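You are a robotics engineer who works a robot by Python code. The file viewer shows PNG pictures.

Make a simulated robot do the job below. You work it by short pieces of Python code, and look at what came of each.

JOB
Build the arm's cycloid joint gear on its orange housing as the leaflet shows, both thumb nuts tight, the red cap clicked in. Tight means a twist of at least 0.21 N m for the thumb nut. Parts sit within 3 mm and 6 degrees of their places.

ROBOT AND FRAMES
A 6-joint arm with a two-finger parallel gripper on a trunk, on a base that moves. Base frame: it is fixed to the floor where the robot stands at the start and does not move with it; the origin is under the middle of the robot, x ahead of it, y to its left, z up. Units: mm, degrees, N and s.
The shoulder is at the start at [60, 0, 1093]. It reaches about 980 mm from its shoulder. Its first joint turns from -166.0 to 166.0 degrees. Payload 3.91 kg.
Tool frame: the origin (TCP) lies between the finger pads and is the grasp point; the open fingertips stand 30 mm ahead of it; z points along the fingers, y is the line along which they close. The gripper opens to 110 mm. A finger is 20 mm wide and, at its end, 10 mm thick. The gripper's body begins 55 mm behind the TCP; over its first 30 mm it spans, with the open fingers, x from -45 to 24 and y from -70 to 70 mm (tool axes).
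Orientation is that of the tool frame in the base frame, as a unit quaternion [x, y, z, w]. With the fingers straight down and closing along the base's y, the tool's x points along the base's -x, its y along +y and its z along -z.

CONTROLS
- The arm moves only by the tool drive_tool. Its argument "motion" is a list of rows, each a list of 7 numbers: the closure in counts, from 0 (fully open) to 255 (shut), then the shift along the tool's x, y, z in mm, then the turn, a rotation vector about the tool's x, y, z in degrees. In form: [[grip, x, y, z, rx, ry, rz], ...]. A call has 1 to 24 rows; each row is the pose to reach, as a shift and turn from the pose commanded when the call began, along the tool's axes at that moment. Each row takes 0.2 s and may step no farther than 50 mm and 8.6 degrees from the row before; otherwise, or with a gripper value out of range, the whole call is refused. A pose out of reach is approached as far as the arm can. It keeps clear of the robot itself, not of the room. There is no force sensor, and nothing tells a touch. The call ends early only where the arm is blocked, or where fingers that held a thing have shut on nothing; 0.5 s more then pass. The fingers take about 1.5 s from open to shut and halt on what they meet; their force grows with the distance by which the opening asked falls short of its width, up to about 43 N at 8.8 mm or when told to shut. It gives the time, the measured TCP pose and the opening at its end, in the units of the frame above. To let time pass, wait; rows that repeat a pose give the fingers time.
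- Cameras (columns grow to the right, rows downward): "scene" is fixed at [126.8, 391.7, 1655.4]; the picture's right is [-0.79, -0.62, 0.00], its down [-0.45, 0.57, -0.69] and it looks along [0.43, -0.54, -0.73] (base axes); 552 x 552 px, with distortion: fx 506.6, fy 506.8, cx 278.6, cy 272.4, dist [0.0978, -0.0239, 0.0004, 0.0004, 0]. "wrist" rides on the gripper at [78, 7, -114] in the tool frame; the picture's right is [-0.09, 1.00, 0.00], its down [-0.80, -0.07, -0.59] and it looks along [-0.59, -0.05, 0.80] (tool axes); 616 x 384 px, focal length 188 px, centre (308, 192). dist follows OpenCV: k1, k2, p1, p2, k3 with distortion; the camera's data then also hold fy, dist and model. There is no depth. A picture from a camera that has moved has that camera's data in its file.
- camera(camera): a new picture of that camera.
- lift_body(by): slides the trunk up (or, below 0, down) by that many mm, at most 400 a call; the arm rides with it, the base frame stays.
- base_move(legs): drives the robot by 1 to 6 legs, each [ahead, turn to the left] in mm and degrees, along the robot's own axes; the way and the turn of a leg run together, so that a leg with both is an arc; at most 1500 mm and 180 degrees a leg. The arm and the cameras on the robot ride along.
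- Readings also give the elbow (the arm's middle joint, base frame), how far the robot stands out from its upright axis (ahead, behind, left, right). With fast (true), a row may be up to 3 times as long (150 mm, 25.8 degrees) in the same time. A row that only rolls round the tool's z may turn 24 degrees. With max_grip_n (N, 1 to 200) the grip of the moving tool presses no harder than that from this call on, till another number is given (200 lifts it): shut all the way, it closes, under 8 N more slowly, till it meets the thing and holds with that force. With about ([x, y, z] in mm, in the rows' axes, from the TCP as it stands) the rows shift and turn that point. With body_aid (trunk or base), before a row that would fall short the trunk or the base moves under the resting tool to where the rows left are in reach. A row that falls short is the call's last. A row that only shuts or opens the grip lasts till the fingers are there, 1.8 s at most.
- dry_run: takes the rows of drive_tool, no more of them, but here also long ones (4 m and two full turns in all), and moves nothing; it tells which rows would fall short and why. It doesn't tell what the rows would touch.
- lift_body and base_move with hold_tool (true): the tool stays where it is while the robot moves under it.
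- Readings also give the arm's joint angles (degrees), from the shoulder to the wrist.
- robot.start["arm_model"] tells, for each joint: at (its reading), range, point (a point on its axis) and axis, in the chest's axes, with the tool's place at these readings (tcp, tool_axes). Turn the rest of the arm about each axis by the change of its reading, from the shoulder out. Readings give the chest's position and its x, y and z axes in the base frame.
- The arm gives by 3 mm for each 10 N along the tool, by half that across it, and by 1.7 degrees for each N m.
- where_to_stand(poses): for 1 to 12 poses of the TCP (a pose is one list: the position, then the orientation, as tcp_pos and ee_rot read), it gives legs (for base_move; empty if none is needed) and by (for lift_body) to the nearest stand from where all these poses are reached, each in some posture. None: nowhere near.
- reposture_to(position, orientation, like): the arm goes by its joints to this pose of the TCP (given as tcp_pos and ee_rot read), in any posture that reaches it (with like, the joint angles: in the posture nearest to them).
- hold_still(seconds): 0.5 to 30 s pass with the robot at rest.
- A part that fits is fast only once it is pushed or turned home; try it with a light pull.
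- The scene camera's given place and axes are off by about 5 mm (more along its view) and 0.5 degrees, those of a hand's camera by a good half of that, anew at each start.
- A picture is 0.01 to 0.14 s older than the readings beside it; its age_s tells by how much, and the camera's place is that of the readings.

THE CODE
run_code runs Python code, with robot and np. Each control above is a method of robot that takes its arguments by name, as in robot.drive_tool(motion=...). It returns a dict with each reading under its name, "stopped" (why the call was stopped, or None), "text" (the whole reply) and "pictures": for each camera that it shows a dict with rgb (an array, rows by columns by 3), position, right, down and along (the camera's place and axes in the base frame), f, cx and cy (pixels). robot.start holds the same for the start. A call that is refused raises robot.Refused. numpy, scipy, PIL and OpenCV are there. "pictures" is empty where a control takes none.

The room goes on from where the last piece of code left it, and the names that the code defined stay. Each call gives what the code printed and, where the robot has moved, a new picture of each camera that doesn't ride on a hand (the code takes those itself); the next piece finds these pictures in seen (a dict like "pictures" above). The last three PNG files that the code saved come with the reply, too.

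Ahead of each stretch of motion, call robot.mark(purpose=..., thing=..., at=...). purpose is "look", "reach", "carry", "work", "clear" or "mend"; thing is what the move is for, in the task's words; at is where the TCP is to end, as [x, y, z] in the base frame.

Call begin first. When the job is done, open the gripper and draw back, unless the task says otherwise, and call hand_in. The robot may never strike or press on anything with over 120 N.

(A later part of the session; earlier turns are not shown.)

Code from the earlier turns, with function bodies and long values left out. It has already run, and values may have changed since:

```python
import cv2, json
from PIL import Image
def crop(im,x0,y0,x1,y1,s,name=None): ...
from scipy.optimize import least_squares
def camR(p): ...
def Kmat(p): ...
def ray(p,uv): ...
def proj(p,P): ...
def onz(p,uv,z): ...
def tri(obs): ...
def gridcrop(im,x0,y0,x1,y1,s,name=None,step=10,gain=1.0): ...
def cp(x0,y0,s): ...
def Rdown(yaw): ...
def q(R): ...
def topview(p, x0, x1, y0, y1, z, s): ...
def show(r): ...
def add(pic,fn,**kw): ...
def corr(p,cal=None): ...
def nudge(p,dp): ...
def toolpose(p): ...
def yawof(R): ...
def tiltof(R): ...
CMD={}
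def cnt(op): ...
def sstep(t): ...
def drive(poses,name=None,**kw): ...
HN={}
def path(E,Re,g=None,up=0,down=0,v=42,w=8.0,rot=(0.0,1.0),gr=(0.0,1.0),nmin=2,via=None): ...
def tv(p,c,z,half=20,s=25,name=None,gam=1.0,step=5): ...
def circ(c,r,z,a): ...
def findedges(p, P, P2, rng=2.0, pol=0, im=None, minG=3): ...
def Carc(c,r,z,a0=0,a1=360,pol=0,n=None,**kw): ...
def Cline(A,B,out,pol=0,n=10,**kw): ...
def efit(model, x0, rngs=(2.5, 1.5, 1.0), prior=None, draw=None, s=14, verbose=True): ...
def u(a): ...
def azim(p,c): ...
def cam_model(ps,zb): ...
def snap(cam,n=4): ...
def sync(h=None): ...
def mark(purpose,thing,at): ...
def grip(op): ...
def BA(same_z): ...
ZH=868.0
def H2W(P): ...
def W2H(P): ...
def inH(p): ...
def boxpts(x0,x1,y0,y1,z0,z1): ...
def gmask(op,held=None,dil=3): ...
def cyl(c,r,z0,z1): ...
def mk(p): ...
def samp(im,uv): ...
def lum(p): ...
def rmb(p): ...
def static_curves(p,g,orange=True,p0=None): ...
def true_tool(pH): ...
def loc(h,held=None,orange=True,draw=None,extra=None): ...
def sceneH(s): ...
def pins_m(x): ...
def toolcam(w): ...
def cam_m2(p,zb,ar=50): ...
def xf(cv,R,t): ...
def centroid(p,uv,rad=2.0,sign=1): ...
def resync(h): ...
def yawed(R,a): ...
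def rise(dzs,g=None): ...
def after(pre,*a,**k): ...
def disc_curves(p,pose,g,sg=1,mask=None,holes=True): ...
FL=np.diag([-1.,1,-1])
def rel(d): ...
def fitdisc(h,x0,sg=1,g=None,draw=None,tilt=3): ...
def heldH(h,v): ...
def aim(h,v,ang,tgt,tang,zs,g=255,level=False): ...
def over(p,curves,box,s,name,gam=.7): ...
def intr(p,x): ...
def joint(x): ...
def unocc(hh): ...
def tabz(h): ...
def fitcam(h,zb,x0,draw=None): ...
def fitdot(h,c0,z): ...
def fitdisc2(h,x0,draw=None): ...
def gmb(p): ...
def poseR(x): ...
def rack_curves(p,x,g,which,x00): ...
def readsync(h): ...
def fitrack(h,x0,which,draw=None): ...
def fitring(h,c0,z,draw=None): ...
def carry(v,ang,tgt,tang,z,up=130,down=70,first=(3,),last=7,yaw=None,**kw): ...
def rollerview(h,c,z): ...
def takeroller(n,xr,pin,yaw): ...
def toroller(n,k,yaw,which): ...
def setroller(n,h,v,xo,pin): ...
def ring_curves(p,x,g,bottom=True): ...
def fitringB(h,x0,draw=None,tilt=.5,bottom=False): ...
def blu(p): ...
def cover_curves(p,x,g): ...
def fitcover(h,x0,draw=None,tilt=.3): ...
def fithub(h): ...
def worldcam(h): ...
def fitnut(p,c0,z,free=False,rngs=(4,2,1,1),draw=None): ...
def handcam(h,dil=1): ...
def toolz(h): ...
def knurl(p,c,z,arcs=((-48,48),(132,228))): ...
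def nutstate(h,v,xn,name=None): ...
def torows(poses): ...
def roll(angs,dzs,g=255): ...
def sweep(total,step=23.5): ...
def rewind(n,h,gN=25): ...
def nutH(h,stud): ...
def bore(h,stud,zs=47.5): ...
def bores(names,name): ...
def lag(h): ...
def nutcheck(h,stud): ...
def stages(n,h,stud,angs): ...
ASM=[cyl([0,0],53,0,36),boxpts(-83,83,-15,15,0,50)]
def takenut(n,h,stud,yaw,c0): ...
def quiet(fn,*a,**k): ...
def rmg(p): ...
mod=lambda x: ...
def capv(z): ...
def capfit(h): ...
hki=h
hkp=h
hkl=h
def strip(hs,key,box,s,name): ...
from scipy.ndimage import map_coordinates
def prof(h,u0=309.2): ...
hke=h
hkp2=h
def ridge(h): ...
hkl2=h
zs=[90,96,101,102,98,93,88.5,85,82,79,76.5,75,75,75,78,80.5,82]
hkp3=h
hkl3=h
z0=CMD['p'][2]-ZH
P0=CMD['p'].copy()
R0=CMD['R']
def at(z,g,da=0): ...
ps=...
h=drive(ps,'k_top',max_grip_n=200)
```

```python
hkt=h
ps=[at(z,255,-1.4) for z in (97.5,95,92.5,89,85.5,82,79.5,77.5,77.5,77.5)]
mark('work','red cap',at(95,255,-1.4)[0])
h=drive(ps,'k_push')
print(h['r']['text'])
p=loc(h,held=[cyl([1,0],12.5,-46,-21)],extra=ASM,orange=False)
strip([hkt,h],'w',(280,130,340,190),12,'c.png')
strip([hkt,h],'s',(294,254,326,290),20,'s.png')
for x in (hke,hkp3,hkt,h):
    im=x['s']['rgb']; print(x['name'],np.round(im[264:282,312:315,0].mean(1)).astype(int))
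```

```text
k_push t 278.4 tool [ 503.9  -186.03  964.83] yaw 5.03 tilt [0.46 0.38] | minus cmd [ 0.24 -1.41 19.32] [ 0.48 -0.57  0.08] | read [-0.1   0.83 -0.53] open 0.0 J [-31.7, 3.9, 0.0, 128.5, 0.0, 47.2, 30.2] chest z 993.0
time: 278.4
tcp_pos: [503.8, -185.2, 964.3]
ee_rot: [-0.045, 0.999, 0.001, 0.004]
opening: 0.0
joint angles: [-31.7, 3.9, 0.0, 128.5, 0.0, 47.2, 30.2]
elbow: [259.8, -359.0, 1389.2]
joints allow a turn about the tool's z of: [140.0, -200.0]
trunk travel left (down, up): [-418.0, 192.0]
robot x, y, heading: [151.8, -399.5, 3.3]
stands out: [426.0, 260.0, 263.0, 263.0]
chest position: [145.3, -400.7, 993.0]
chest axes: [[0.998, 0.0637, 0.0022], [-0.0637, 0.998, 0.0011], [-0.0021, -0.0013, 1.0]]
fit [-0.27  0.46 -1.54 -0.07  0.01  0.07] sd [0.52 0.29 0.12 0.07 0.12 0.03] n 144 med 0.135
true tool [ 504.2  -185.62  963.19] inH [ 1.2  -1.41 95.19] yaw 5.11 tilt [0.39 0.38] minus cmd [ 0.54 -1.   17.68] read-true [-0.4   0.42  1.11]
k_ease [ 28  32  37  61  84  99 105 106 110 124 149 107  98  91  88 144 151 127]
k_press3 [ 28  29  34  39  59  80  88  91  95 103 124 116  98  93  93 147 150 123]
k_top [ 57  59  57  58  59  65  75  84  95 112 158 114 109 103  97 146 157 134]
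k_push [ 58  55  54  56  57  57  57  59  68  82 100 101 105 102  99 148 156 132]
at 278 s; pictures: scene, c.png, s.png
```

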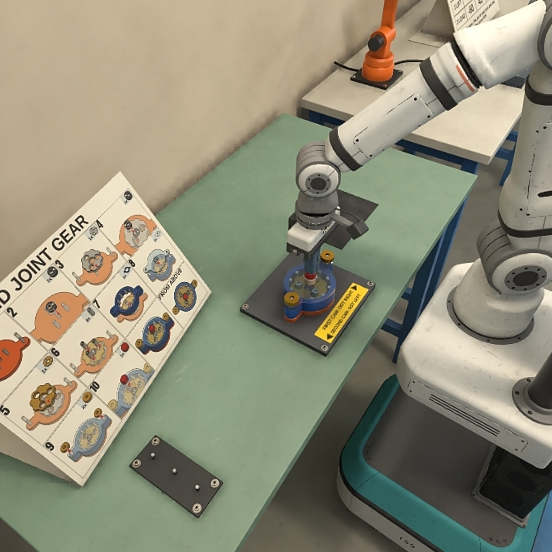

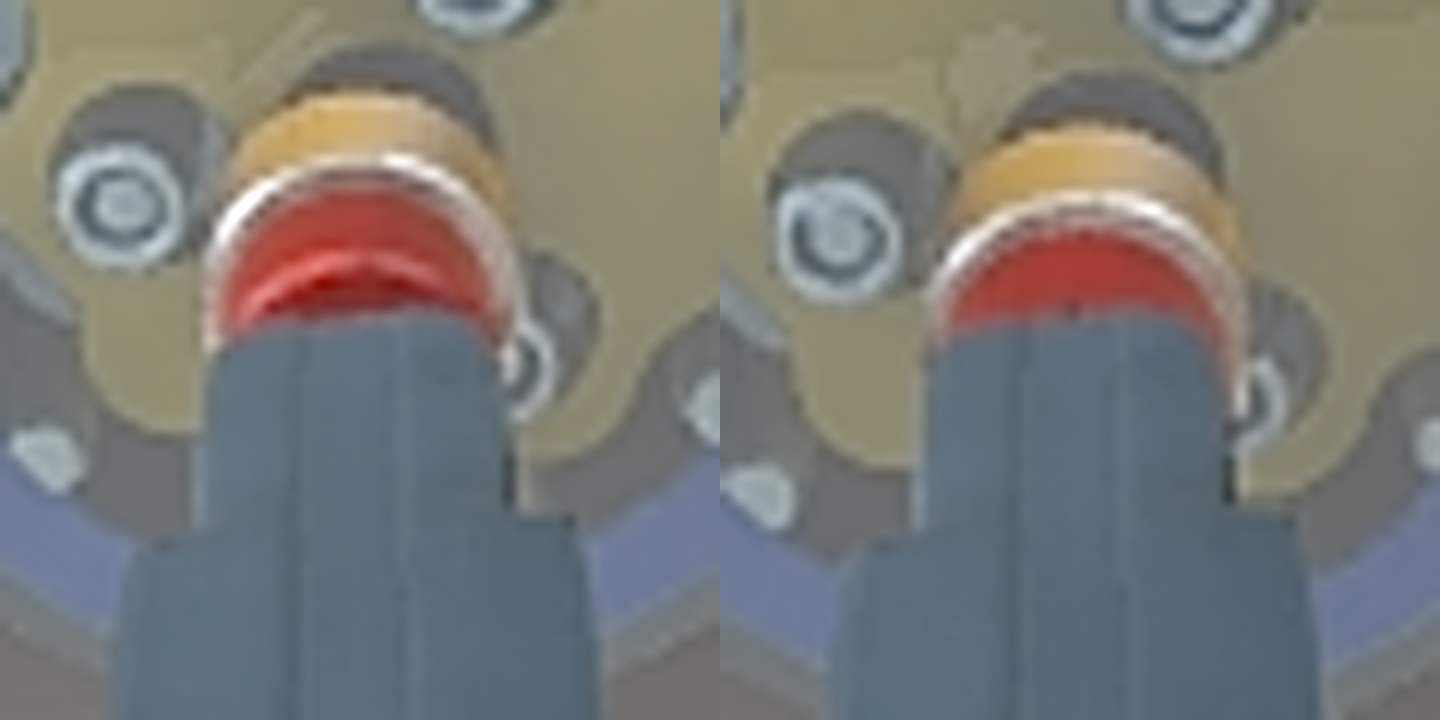

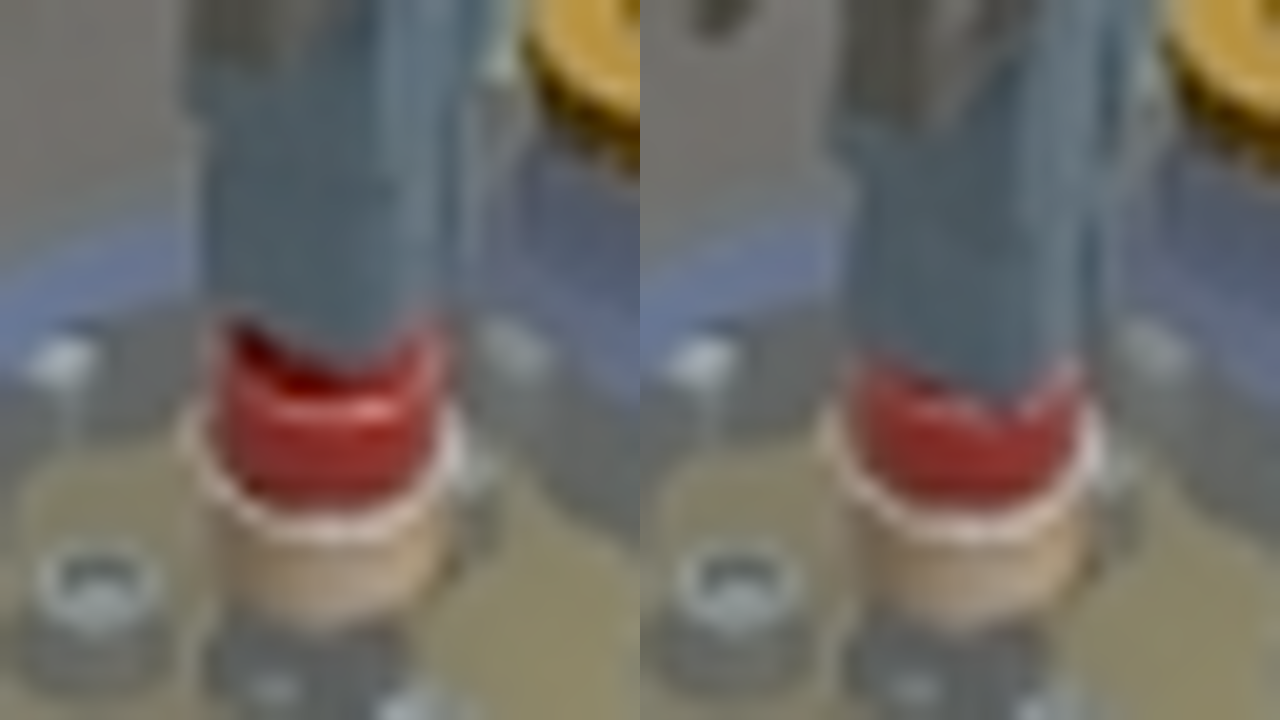

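```python
hku=h
ps=[at(z,255,-1.4) for z in (82,89,95,98.5)]+[at(99,cnt(29),-1.4),at(99,cnt(29),-1.4),at(99,cnt(29),-1.4)]
ps=[at(z,255,-1.4) for z in (82,89,95,98.5)]+[at(98.5,cnt(29),-1.4)]
mark('reach','red cap',at(86,0,-1)[0])
h=drive(ps,'k_open')
hkq=h
if h['r']['opening']>26.5:
    ps=[at(z,cnt(29),-1) for z in (94,88.5,85.5,85)]+[at(85,255,-1)]
    h=drive(ps,'k_soft',max_grip_n=3)
p=loc(h,held=[cyl([1,0],12.5,-46,-21)],extra=ASM,orange=False)
strip([hke,hkq,h],'w',(288,136,332,190),12,'c.png')
strip([hke,hkq,h],'s',(298,258,324,290),20,'s.png')
ridge(h)
```

```text
k_open t 279.9 tool [ 505.46 -185.61  967.34] yaw 5.06 tilt [-0.12 -0.08] | minus cmd [ 1.8  -0.99  0.84] [0.03 0.   0.1 ] | read [-1.56  0.31  1.56] open 29.0 J [-31.7, 3.3, 0.0, 128.1, 0.0, 48.6, 30.3] chest z 993.5
k_soft t 281.8 tool [ 505.54 -186.09  954.99] yaw 5.08 tilt [-0.08  0.01] | minus cmd [ 1.48 -1.51  1.99] [ 0.12 -0.04  0.13] | read [-1.34  0.09 -0.79] open 21.2 J [-31.8, 4.7, 0.0, 129.1, 0.0, 46.3, 30.3] chest z 993.5
fit [-0.89 -0.87 -0.97  0.02  0.07  0.07] sd [0.61 0.33 0.1  0.09 0.14 0.03] n 134 med 0.130
true tool [ 504.61 -185.05  954.04] inH [ 0.67 -0.95 86.04] yaw 5.15 tilt [-0.07  0.08] minus cmd [ 0.55 -0.47  1.04] read-true [-0.41 -0.95  0.16]
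k_soft hub rim 150.5 cap near top edge 160.0 diff 9.5 toolH [ 0.67 -0.95 86.04]
at 282 s; pictures: scene, c.png, s.png
```

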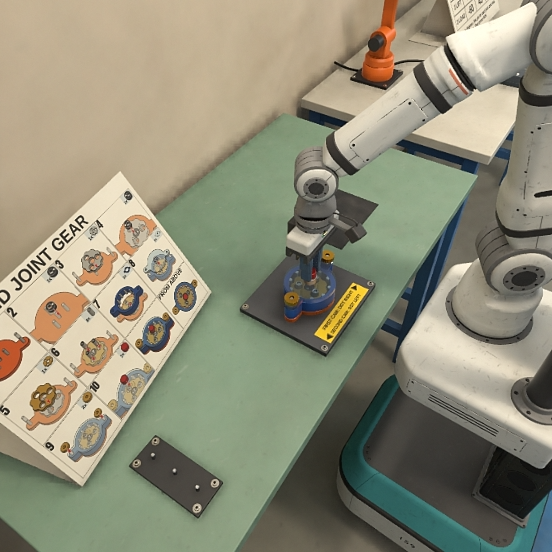

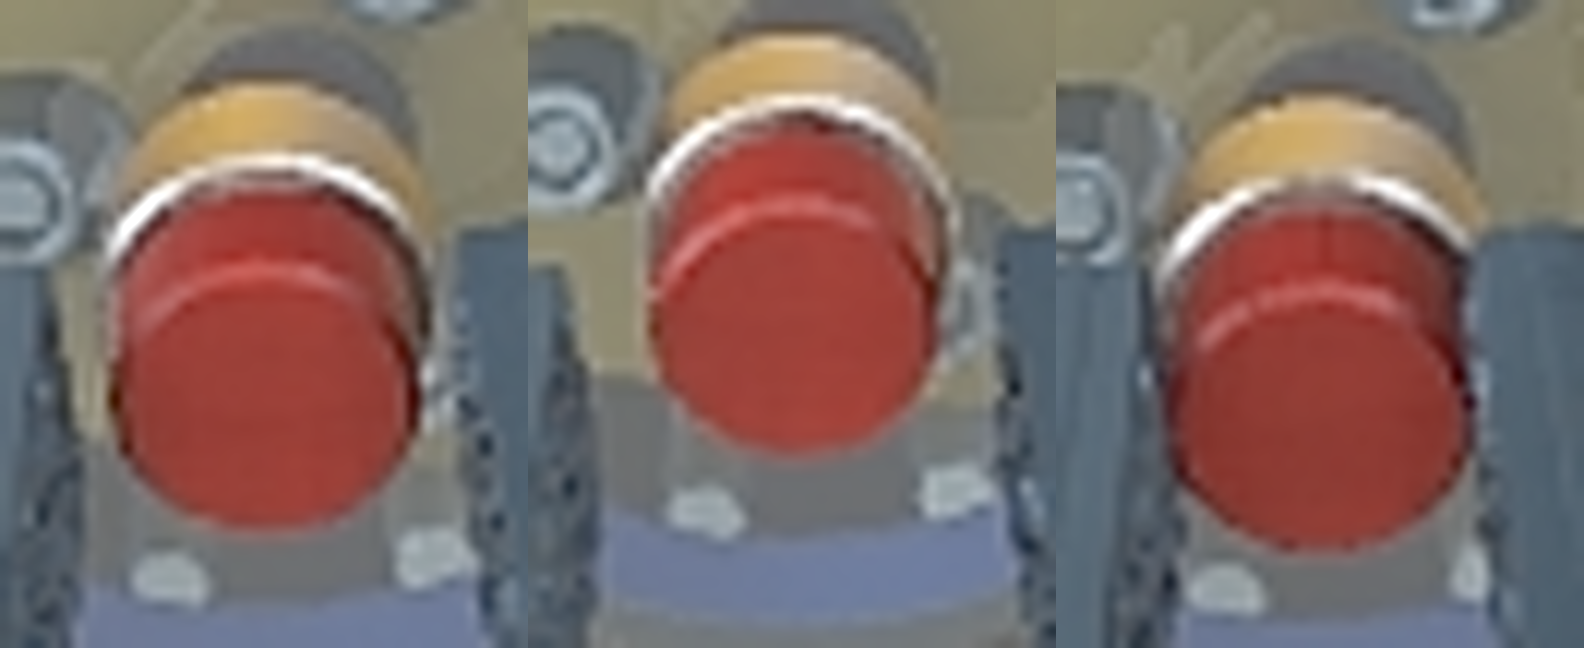

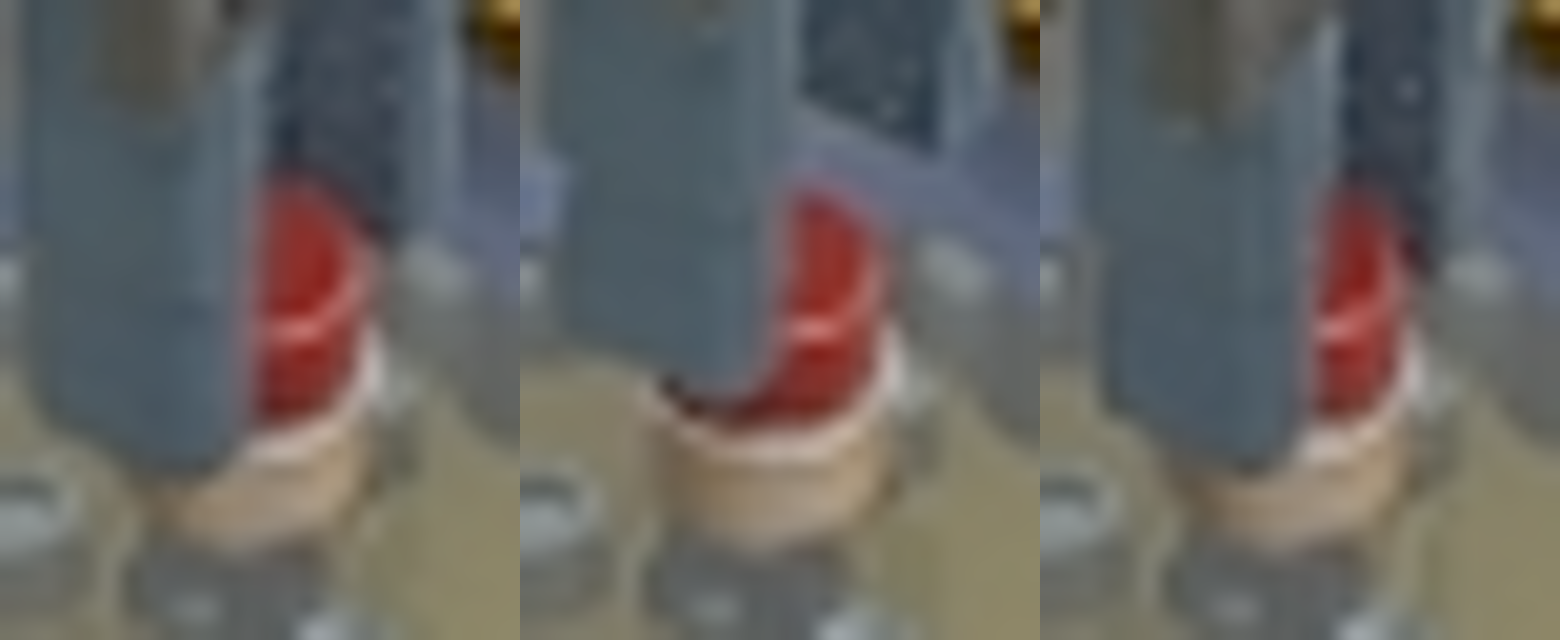

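```python
hks=h
ps=[at(z,255,-1) for z in (85.6,86.4,87.4,88.4,89.2)]
mark('work','red cap',ps[-1][0])
h=drive(ps,'k_pull4')
p=loc(h,held=[cyl([1,0],12.5,-46,-21)],extra=ASM,orange=False)
strip([hks,h,hkl3],'w',(288,136,332,190),12,'c.png')
strip([hks,h,hkl3],'s',(298,258,324,290),20,'s.png')
for x in (hks,h,hkl3): ridge(x)
for x in (hke,hks,h,hkl3):
    im=x['s']['rgb']; print(x['name'],np.round(im[264:282,312:315,0].mean(1)).astype(int))
```

```text
k_pull4 t 283.4 tool [ 504.43 -184.92  958.85] yaw 5.04 tilt [-0.04  0.08] | minus cmd [ 0.37 -0.33  1.65] [ 0.18 -0.08  0.08] | read [-0.33  0.12  1.15] open 21.2 J [-31.8, 4.3, 0.0, 128.8, 0.0, 47.0, 30.3] chest z 993.6
fit [ 0.33  0.25 -0.31  0.02  0.06  0.11] sd [0.61 0.35 0.11 0.09 0.14 0.03] n 134 med 0.129
true tool [ 504.73 -184.94  958.56] inH [ 0.57 -0.82 90.56] yaw 5.15 tilt [-0.02  0.14] minus cmd [ 0.67 -0.36  1.36] read-true [-0.63  0.14  1.44]
k_soft hub rim 150.5 cap near top edge 160.0 diff 9.5 toolH [ 0.67 -0.95 86.04]
k_pull4 hub rim 148.0 cap near top edge 159.7 diff 11.7 toolH [ 0.57 -0.82 90.56]
k_pull3 hub rim 148.6 cap near top edge 159.2 diff 10.6 toolH [ 0.53 -0.09 88.17]
k_ease [ 28  32  37  61  84  99 105 106 110 124 149 107  98  91  88 144 151 127]
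k_soft [ 38  40  40  52  67  80  87  91  98 121 145 105 101  91  86 141 153 129]
k_pull4 [ 37  40  61  78  84  91  87 100 119 115 104 100  92  80  76 130 161 140]
k_pull3 [ 25  31  55  78  89  93  95  98 107 118 101 101  94  96  96 132 158 138]
at 283 s; pictures: scene, c.png, s.png
```

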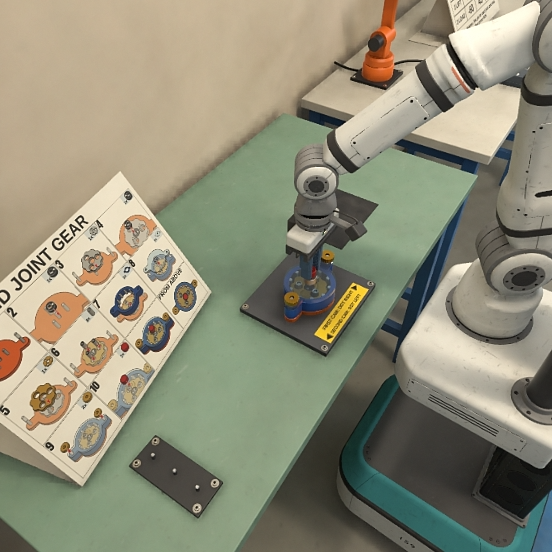

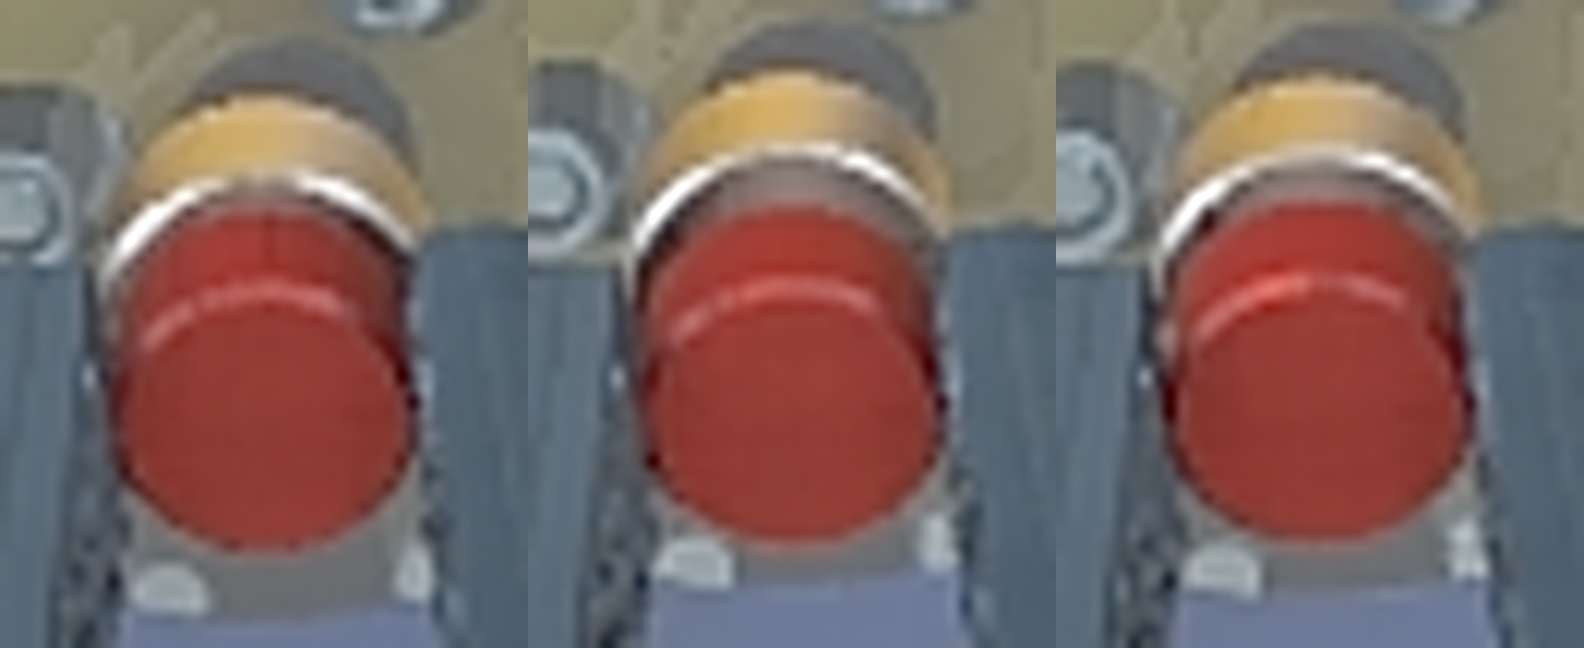

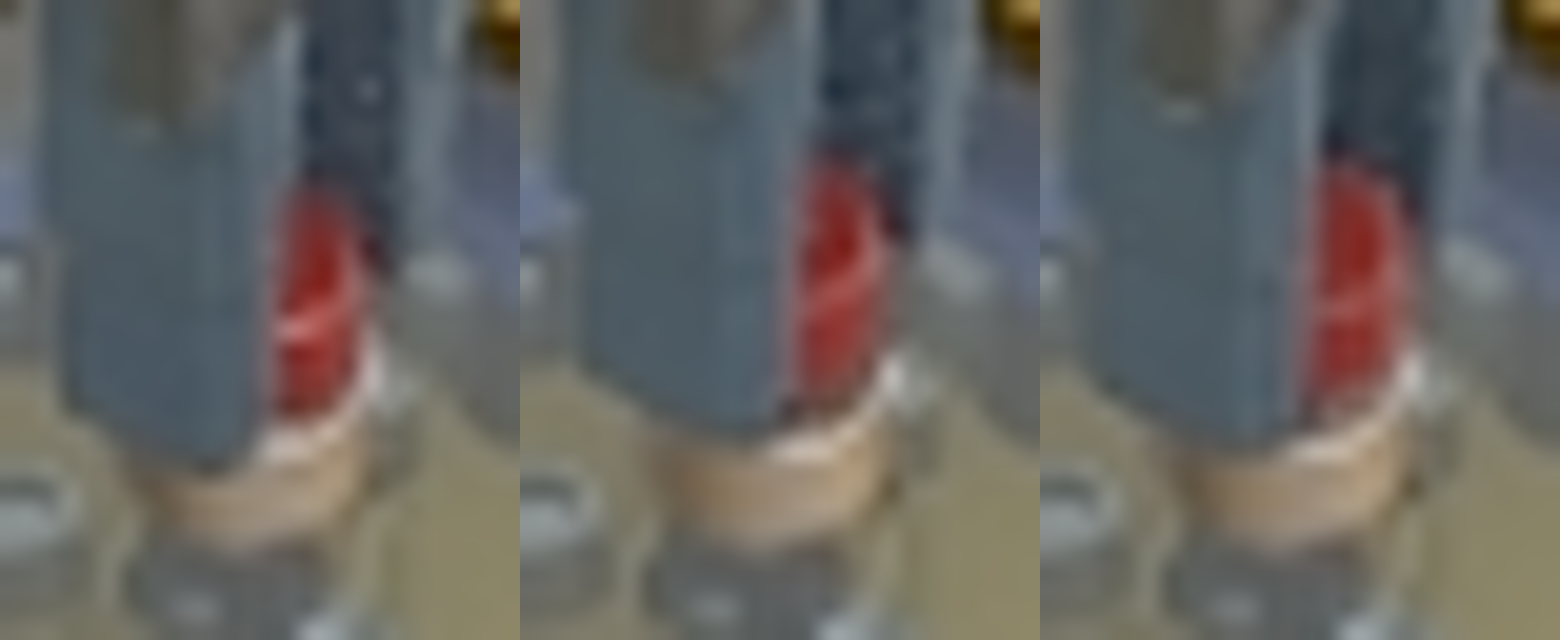

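```python
hkl4=h
print(list(HN.keys()))
import os
print(sorted(os.listdir('.')))
s=snap('scene',12)
gridcrop(s['rgb'],60,260,215,470,5,'l.png')
```

```text
['c1_hover', 'c1_at', 'c1_grip', 'c1_over', 'c1_in', 'c1_down', 'c1_rel', 'g_hover', 'g_at', 'g_grip', 'g_over', 'g_low', 'g_down', 'g_rel', 'c2_hover', 'c2_at', 'c2_grip', 'c2_over', 'c2_in', 'c2_down', 'c2_rel', 'y_hover', 'y_at', 'y_grip', 'y_over', 'y_down', 'y_rel', 'r1_hover', 'r1_at', 'r1_grip', 'r1_over', 'r1_in', 'r1_down', 'r2_hover', 'r2_at', 'r2_grip', 'r2_over', 'r2_in', 'r2_down', 'r3_hover', 'r3_at', 'r3_grip', 'r3_over', 'r3_in', 'r3_down', 'b_hover', 'b_at', 'b_grip', 'b_over', 'b_in', 'b_down', 'v_hover', 'v_at', 'v_grip', 'v_over', 'v_in', 'v_down', 'n1_hover', 'n1_at', 'n1_grip', 'n1_over', 'n1_on', 'n1_t1', 'n1_t2', 'n1_re1', 'n1_t3', 'n1_t4', 'n1_re2', 'n1_t5', 'n1_re3', 'n1_t6', 'n1_t7', 'n1_re4', 'n1_s5_0', 'n1_s5_1', 'n1_s5_2', 'n1_open', 'n1_re5', 'n1_fin', 'n2_hover', 'n2_at', 'n2_grip', 'n2_over', 'n2_on', 'n2_t1', 'n2_re2', 'n2_t2', 'n2_re3', 'n2_t3', 'n2_re4', 'n2_t4', 'n2_re5', 'n2_f0', 'n2_f1', 'n2_f2', 'n2_rel', 'k_hover', 'k_at', 'k_grip', 'k_over', 'k_in', 'k_press', 'k_pull', 'k_ease', 'k_clear', 'k_press2', 'k_pull2', 'k_press3', 'k_pull3', 'k_top', 'k_push', 'k_open', 'k_soft', 'k_pull4']
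['.link', '.mark', '.new', '.shown', 'a.png', 'b.png', 'b_hover.png', 'c.png', 'c1_at.png', 'c1_grip.png', 'c1_over.png', 'd.png', 'f.png', 'loc.png', 'n2_hover.png', 'now.json', 'o.png', 'o2.png', 'pics', 'printed.txt', 'pw.png', 's.png', 'w.png']
at 283 s; pictures: l.png
```

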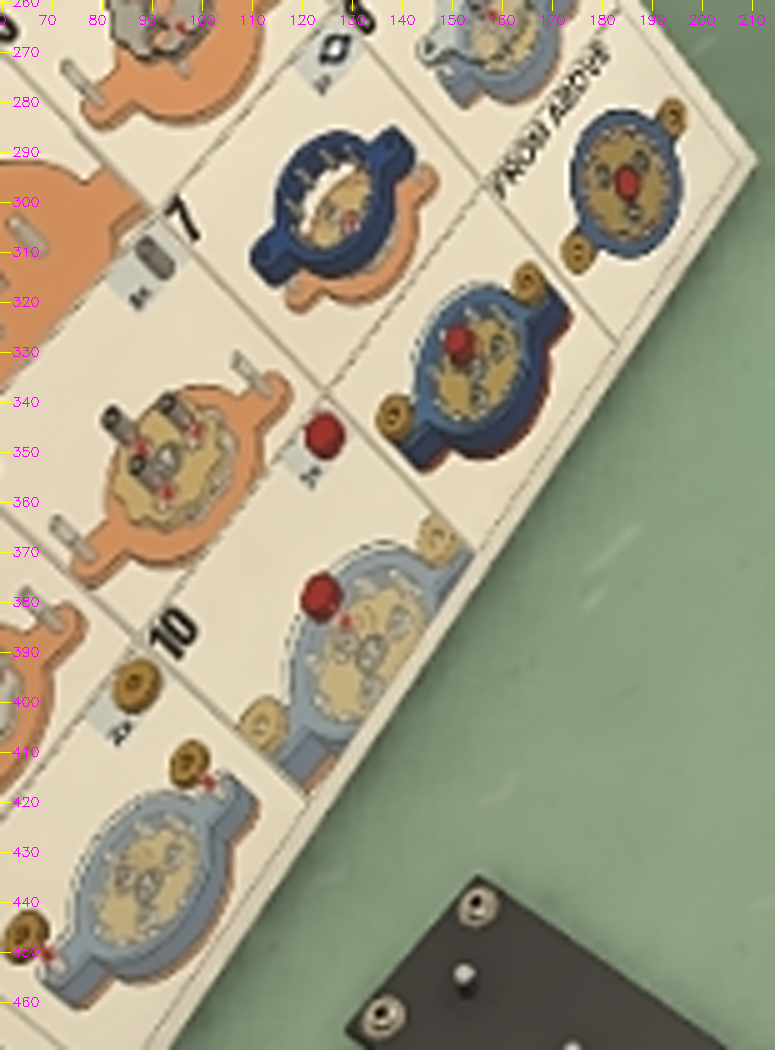

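```python
s=snap('scene',30)
src=np.float32([[87.5,386.5],[183.5,261],[209,292],[120,419.5]])
dst=np.float32([[20,40],[1520,40],[1520,480],[20,480]])
M=cv2.getPerspectiveTransform(src,dst)
o=cv2.warpPerspective(np.clip(s['rgb'],0,255).astype(np.float32),M,(1560,520),flags=cv2.INTER_LANCZOS4)
Image.fromarray(np.clip(o,0,255).astype(np.uint8)).save('l.png')
for x in (hke,hkq):
    if 'cH' not in x: loc(x,held=[cyl([1,0],12.5,-46,-21)],extra=ASM,orange=False)
for x in (hkp,hke,hkp2,hkp3,hkt,hku,hkq,hks):
    pp=dict(x['cH']); pp.pop('occ'); print(x['name'])
    B=pp['rgb'][...,2]; Gc=pp['rgb'][...,1]
    xh=quiet(efit,lambda y:[(pp,Carc(y[:2],13.2,48.6,205,335,n=30,pol=-1,im=B))],[.3,.2],rngs=(1.5,1,1))
    xc=quiet(efit,lambda y:[(pp,Carc(y[:2],10.7,50,205,335,n=30,pol=0,im=rmg(pp),minG=6))],[.3,.2],rngs=(1.,1,1))
    print('  hub',xh,'cap bottom - hub',xc-xh)
    if x not in (hkt,hku) if False else x['name'] not in ('k_top','k_push'):
        xt=quiet(efit,lambda y:[(pp,Carc(y[:2],10.4,62,15,165,n=30,pol=0,im=rmg(pp),minG=6))],[.3,.2],rngs=(1.5,1,1))
        print('  top - hub',xt-xh)
```

```text
fit [ 0.12 -1.15  0.27  0.09  0.16  0.07] sd [0.68 0.4  0.12 0.1  0.15 0.03] n 134 med 0.130
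true tool [ 504.48 -185.39  967.72] inH [ 1.   -1.11 99.72] yaw 5.13 tilt [-0.04  0.09] minus cmd [ 0.82 -0.77  1.22] read-true [-0.58  0.09  1.18]
k_press
  hub [0.3  0.31] cap bottom - hub [-0.16 -0.74]
  top - hub [ 0.01 -0.75]
k_ease
  hub [0.52 0.33] cap bottom - hub [ 0.12 -0.43]
  top - hub [ 0.24 -0.16]
k_press2
  hub [0.38 0.3 ] cap bottom - hub [-0.12 -0.73]
  top - hub [-0.02 -0.78]
k_press3
  hub [0.6  0.28] cap bottom - hub [-0.2  -0.76]
  top - hub [-0.07 -0.73]
k_top
  hub [0.5  0.34] cap bottom - hub [ 0.2  -0.01]
k_push
  hub [0.52 0.25] cap bottom - hub [ 0.31 -0.02]
k_open
  hub [0.41 0.24] cap bottom - hub [ 0.16 -0.06]
  top - hub [0.25 0.37]
k_soft
  hub [0.45 0.24] cap bottom - hub [ 0.1  -0.06]
  top - hub [0.33 0.25]
at 283 s; pictures: l.png
```

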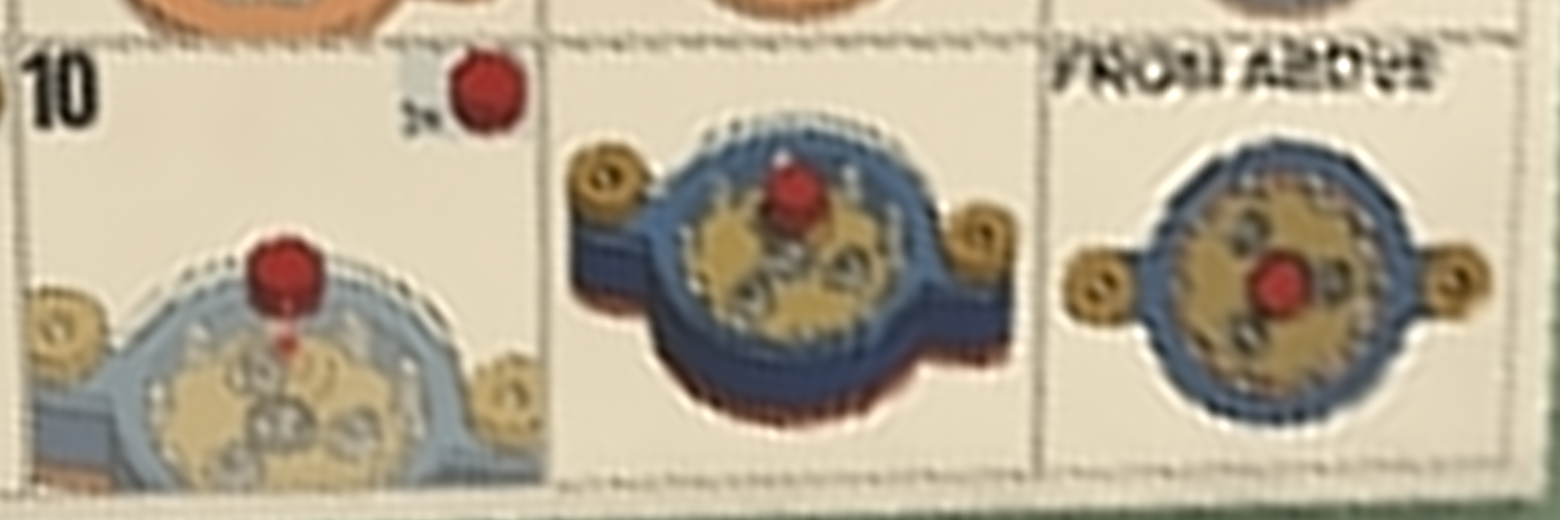

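```python
sts=(hki,hkp,hkl,hke,hkp2,hkl2,hkp3,hkl3,hkq,hks,hkl4)
for x in sts:
    pp=dict(x['cH']); pp.pop('occ'); B=pp['rgb'][...,2]; Lm=pp['rgb']@np.array([.3,.59,.11]); C=rmg(pp)
    xh=quiet(efit,lambda y:[(pp,Carc(y[:2],13.2,48.6,205,335,n=30,pol=-1,im=B))],[.3,.2],rngs=(1.5,1,1))
    dz0={'k_in':3.6,'k_pull':2.9,'k_pull2':2.8,'k_pull3':4.1,'k_pull4':4.5}.get(x['name'],0)
    xc=quiet(efit,lambda y:[(pp,Carc(y[:2],10.7,50+dz0,215,325,n=30,pol=0,im=C,minG=6))],[.3,-.4],rngs=(1.5,1,1))
    xt=quiet(efit,lambda y:[(pp,Carc(y[:2],10.4,62+dz0,30,150,n=30,pol=0,im=C,minG=6))],[.3,-.4],rngs=(1.5,1,1))
    # ridge on near top edge
    best=[]
    aa=np.arange(220,321,4.); rr=np.arange(8,13,.05)
    for a_ in aa:
        P=np.c_[xh[0]+rr*np.cos(np.radians(a_)),xh[1]+rr*np.sin(np.radians(a_)),np.full(len(rr),61.6+dz0)]
        U=proj(pp,P); v=map_coordinates(Lm,[U[:,1],U[:,0]],order=3); best.append(rr[np.argmax(v)])
    best=np.array(best); A=np.c_[np.cos(np.radians(aa)),np.sin(np.radians(aa))]
    xr=least_squares(lambda q:A@q+10.5-best,[0,0],loss='cauchy',f_scale=.15).x
    tipH=heldH(x,[0,0,-33.3])
    print('%-9s dz %.1f'%(x['name'],dz0),'bottom',xc-xh,'ridge',xr,'far top',xt-xh,'| hand-hub',tipH[:2]-xh,'z %.2f'%tipH[2])
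for x in sts:
    im=x['s']['rgb']; dz0={'k_in':3.6,'k_pull':2.9,'k_pull2':2.8,'k_pull3':4.1,'k_pull4':4.5}.get(x['name'],0)
    r0=int(round(269.5-dz0*.37)); print('%-9s'%x['name'],np.round(im[r0:r0+3,312:320,0].mean(0)).astype(int))
```

```text
k_in      dz 3.6 bottom [ 0.02 -0.3 ] ridge [-0.1   0.07] far top [-0.03 -0.31] | hand-hub [-0.14 -0.8 ] z 53.93
k_press   dz 0.0 bottom [-0.11 -0.74] ridge [-0.07 -0.35] far top [ 0.   -0.71] | hand-hub [-0.11 -1.23] z 50.35
k_pull    dz 2.9 bottom [-0.05 -0.23] ridge [0.   0.13] far top [ 0.11 -0.28] | hand-hub [-0.02 -0.79] z 53.21
k_ease    dz 0.0 bottom [-0.03 -0.39] ridge [0.3  0.07] far top [ 0.25 -0.14] | hand-hub [ 0.31 -0.3 ] z 53.33
k_press2  dz 0.0 bottom [-0.14 -0.7 ] ridge [-0.12 -0.35] far top [-0.03 -0.76] | hand-hub [-0.14 -0.16] z 51.19
k_pull2   dz 2.8 bottom [-0.39 -0.56] ridge [-0.14 -0.21] far top [-0.02 -0.4 ] | hand-hub [-0.13 -0.4 ] z 54.00
k_press3  dz 0.0 bottom [-0.19 -0.75] ridge [-0.16 -0.39] far top [-0.05 -0.71] | hand-hub [-0.18 -0.27] z 50.19
k_pull3   dz 4.1 bottom [ 0.23 -0.84] ridge [ 0.17 -0.53] far top [ 0.14 -0.96] | hand-hub [ 0.09 -0.38] z 54.87
k_open    dz 0.0 bottom [ 0.16 -0.07] ridge [0.31 0.38] far top [0.16 0.37] | hand-hub [ 0.54 -1.37] z 66.42
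k_soft    dz 0.0 bottom [ 0.19 -0.03] ridge [0.27 0.39] far top [0.35 0.27] | hand-hub [ 0.17 -1.23] z 52.74
k_pull4   dz 4.5 bottom [ 0.25 -0.13] ridge [0.11 0.13] far top [0.23 0.03] | hand-hub [ 0.02 -1.12] z 57.26
k_in      [71 81 81 89 36 39 64 70]
k_press   [ 78  85  87 107  47  39  60  81]
k_pull    [69 83 84 89 42 40 61 70]
k_ease    [105 109 107 122  95  66  78  90]
k_press2  [ 78  90  91 112  44  60  70  88]
k_pull2   [68 81 84 90 45 56 61 71]
k_press3  [ 83  96  94 110  47  55  64  87]
k_pull3   [ 85  95  96 101  62  51  73  72]
k_open    [103 112 109 119  84  70  82  92]
k_soft    [ 85  94  96 109  64  48  69  86]
k_pull4   [ 84  89  90 102  53  43  74  74]
at 283 s; pictures: none, as the robot has not moved
```

```python
def capstate(x,dz0=0):
    if 'cH' not in x: loc(x,held=[cyl([1,0],12.5,-46,-21)],extra=ASM,orange=False)
    pp=dict(x['cH']); pp.pop('occ'); B=pp['rgb'][...,2]; Lm=pp['rgb']@np.array([.3,.59,.11]); C=rmg(pp)
    xh=quiet(efit,lambda y:[(pp,Carc(y[:2],13.2,48.6,205,335,n=30,pol=-1,im=B))],[.3,.2],rngs=(1.5,1,1))
    xc=quiet(efit,lambda y:[(pp,Carc(y[:2],10.7,50+dz0,215,325,n=30,pol=0,im=C,minG=6))],[.3,-.4],rngs=(1.5,1,1))
    xt=quiet(efit,lambda y:[(pp,Carc(y[:2],10.4,62+dz0,30,150,n=30,pol=0,im=C,minG=6))],[.3,-.4],rngs=(1.5,1,1))
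    best=[]; aa=np.arange(220,321,4.); rr=np.arange(8,13,.05)
    for a_ in aa:
        P=np.c_[xh[0]+rr*np.cos(np.radians(a_)),xh[1]+rr*np.sin(np.radians(a_)),np.full(len(rr),61.6+dz0)]
        U=proj(pp,P); v=map_coordinates(Lm,[U[:,1],U[:,0]],order=3); best.append(rr[np.argmax(v)])
    best=np.array(best); A=np.c_[np.cos(np.radians(aa)),np.sin(np.radians(aa))]
    xr=least_squares(lambda q:A@q+10.5-best,[0,0],loss='cauchy',f_scale=.15).x
    tipH=heldH(x,[0,0,-33.3])
    print('%-9s rel. to home:'%x['name'],'bottom',xc-xh-[-.15,-.73],'ridge',xr-[-.12,-.36],'far top',xt-xh-[-.03,-.73],'| hand-hub',tipH[:2]-xh,'tip z %.2f'%tipH[2])
ps=[at(z,255,-1) for z in (90,95,106,117,121,119,110,100,93,88.5,85,82,79,77,76,76,76,78.5,80.8,82.3)]+[at(82.3,cnt(27),-1)]
mark('mend','red cap',at(84.5,0,-1)[0])
h=drive(ps,'k_press5',max_grip_n=200)
capstate(h); capstate(hke); capstate(hks); capstate(hkp3)
strip([hke,hkp3,h],'w',(288,136,332,190),12,'c.png')
strip([hke,hkp3,h],'s',(298,258,324,290),20,'s.png')
for x in (hke,hkp3,h):
    im=x['s']['rgb']; print(x['name'],np.round(im[264:282,312:315,0].mean(1)).astype(int))
```

```text
k_press5 t 287.9 tool [ 505.72 -185.52  952.15] yaw 5.16 tilt [-0.04  0.09] | minus cmd [ 1.66 -0.93  1.84] [ 0.2  -0.08  0.2 ] | read [-0.62  0.02  0.35] open 27.3 J [-31.6, 4.9, 0.0, 129.3, 0.2, 45.8, 29.9] chest z 993.3
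fit [ 0.21 -0.65 -1.02  0.01  0.1   0.08] sd [0.61 0.35 0.11 0.1  0.14 0.03] n 133 med 0.133
true tool [ 505.09 -185.49  951.14] inH [ 1.15 -0.51 83.14] yaw 5.24 tilt [-0.04  0.19] minus cmd [ 1.03 -0.9   0.83] read-true [ 0.01 -0.01  1.36]
k_press5  rel. to home: bottom [-0.07 -0.02] ridge [ 0.12 -0.05] far top [0.08 0.04] | hand-hub [ 0.64 -0.73] tip z 49.84
k_ease    rel. to home: bottom [0.12 0.34] ridge [0.42 0.43] far top [0.28 0.59] | hand-hub [ 0.31 -0.3 ] tip z 53.33
k_soft    rel. to home: bottom [0.34 0.7 ] ridge [0.39 0.75] far top [0.38 1.  ] | hand-hub [ 0.17 -1.23] tip z 52.74
k_press3  rel. to home: bottom [-0.04 -0.02] ridge [-0.04 -0.03] far top [-0.02  0.02] | hand-hub [-0.18 -0.27] tip z 50.19
k_ease [ 28  32  37  61  84  99 105 106 110 124 149 107  98  91  88 144 151 127]
k_press3 [ 28  29  34  39  59  80  88  91  95 103 124 116  98  93  93 147 150 123]
k_press5 [ 28  29  30  43  73  97 102 106 108 113 125 111  93  89  91 149 146 118]
at 288 s; pictures: scene, c.png, s.png
```

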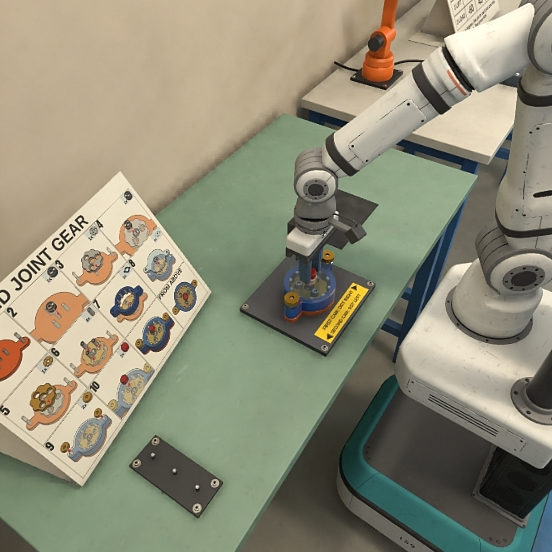

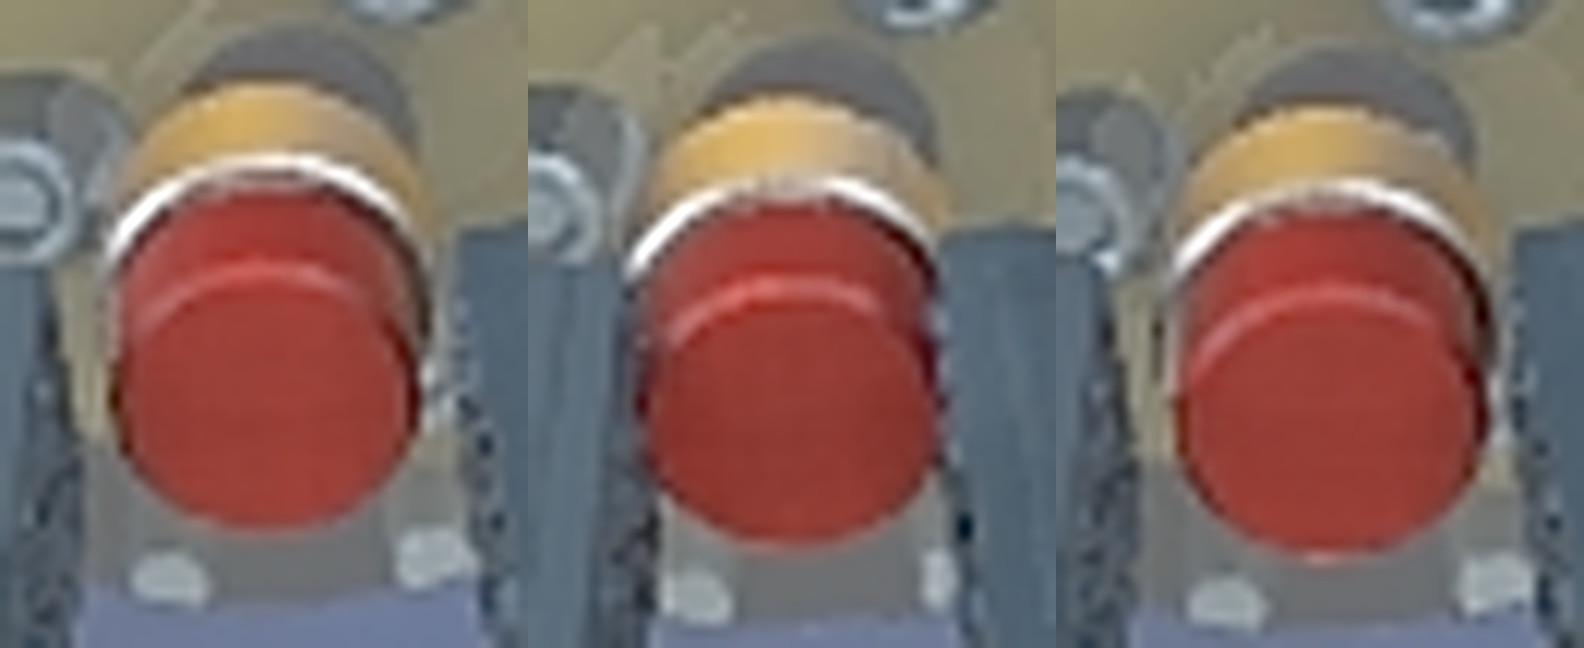

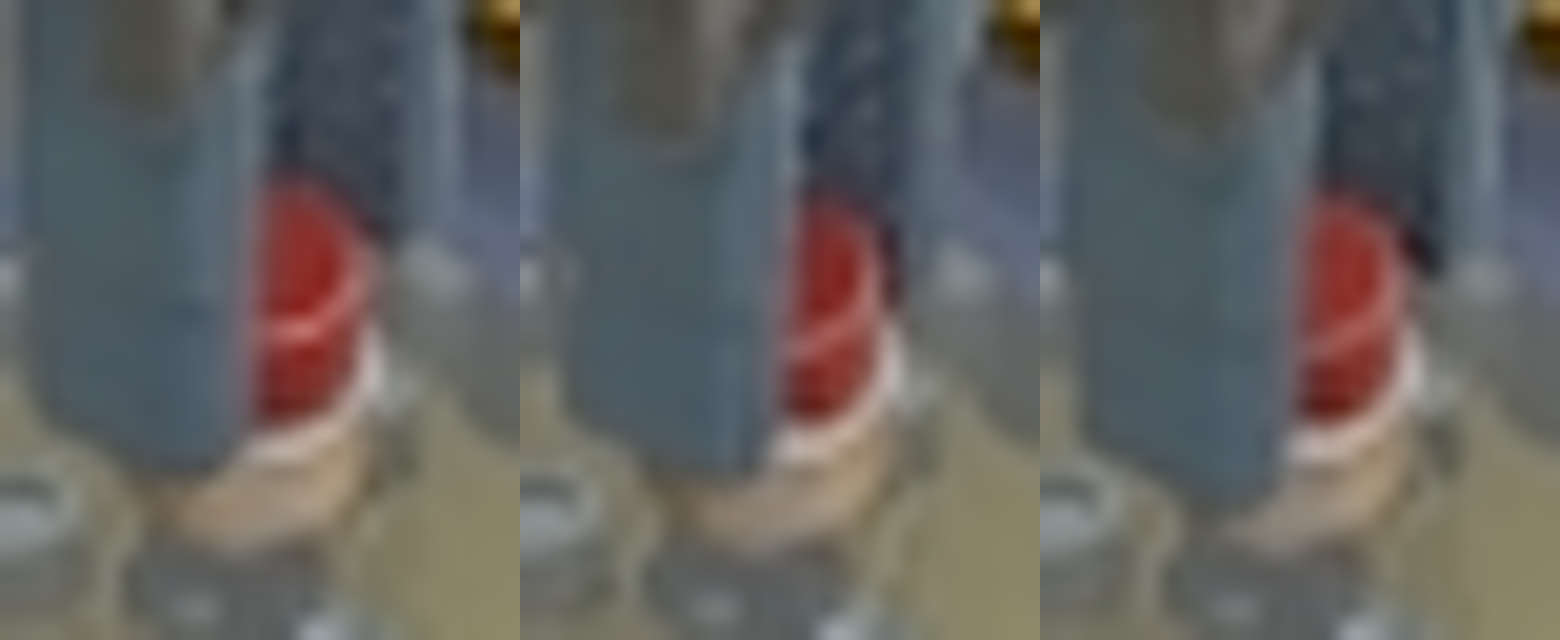

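```python
hk5=h
P0[:2]+=(R0@FL@np.array([0,.7,0.]))[:2]
ps=[at(83.5,cnt(27),-1),at(83.5,255,-1)]
mark('work','red cap',at(85,0,-1)[0])
h=drive(ps,'k_soft5',max_grip_n=1)
capstate(h); hks5=h
if h['r']['opening']<22.3:
    h=drive([at(z,255,-1) for z in (83.8,84.2,84.6,84.9)],'k_pull5')
    capstate(h)
strip([hk5,hks5,h],'w',(288,136,332,190),12,'c.png')
strip([hk5,hks5,h],'s',(298,258,324,290),20,'s.png')
```

```text
k_soft5 t 288.8 tool [ 504.78 -184.93  952.89] yaw 5.14 tilt [-0.01  0.15] | minus cmd [ 0.78 -1.04  1.38] [ 0.26 -0.1   0.18] | read [0.32 1.13 0.31] open 21.4 J [-31.7, 4.8, 0.0, 129.2, 0.1, 45.9, 30.1] chest z 993.5
fit [ 0.   -0.29 -0.46 -0.    0.05  0.06] sd [0.55 0.32 0.1  0.09 0.13 0.03] n 134 med 0.127
true tool [ 504.47 -184.76  952.42] inH [ 0.37 -1.06 84.42] yaw 5.21 tilt [-0.02  0.2 ] minus cmd [ 0.47 -0.87  0.92] read-true [0.63 0.96 0.78]
k_soft5   rel. to home: bottom [0.18 0.12] ridge [0.12 0.03] far top [0.19 0.  ] | hand-hub [-0.07 -1.26] tip z 51.12
k_pull5 t 290.2 tool [ 504.85 -184.91  953.  ] yaw 5.14 tilt [-0.07  0.11] | minus cmd [ 0.85 -1.03  0.1 ] [ 0.22 -0.04  0.18] | read [0.25 1.11 0.3 ] open 21.5 J [-31.7, 4.8, 0.0, 129.2, 0.1, 46.0, 30.1] chest z 993.5
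fit [ 0.01 -0.28 -0.55 -0.    0.06  0.07] sd [0.49 0.29 0.09 0.08 0.11 0.03] n 134 med 0.113
true tool [ 504.55 -184.74  952.44] inH [ 0.36 -0.98 84.44] yaw 5.21 tilt [-0.08  0.17] minus cmd [ 0.55 -0.85 -0.46] read-true [0.55 0.94 0.86]
k_pull5   rel. to home: bottom [0.11 0.07] ridge [0.09 0.01] far top [ 0.16 -0.03] | hand-hub [-0.1 -1.3] tip z 51.14
at 290 s; pictures: scene, c.png, s.png
```

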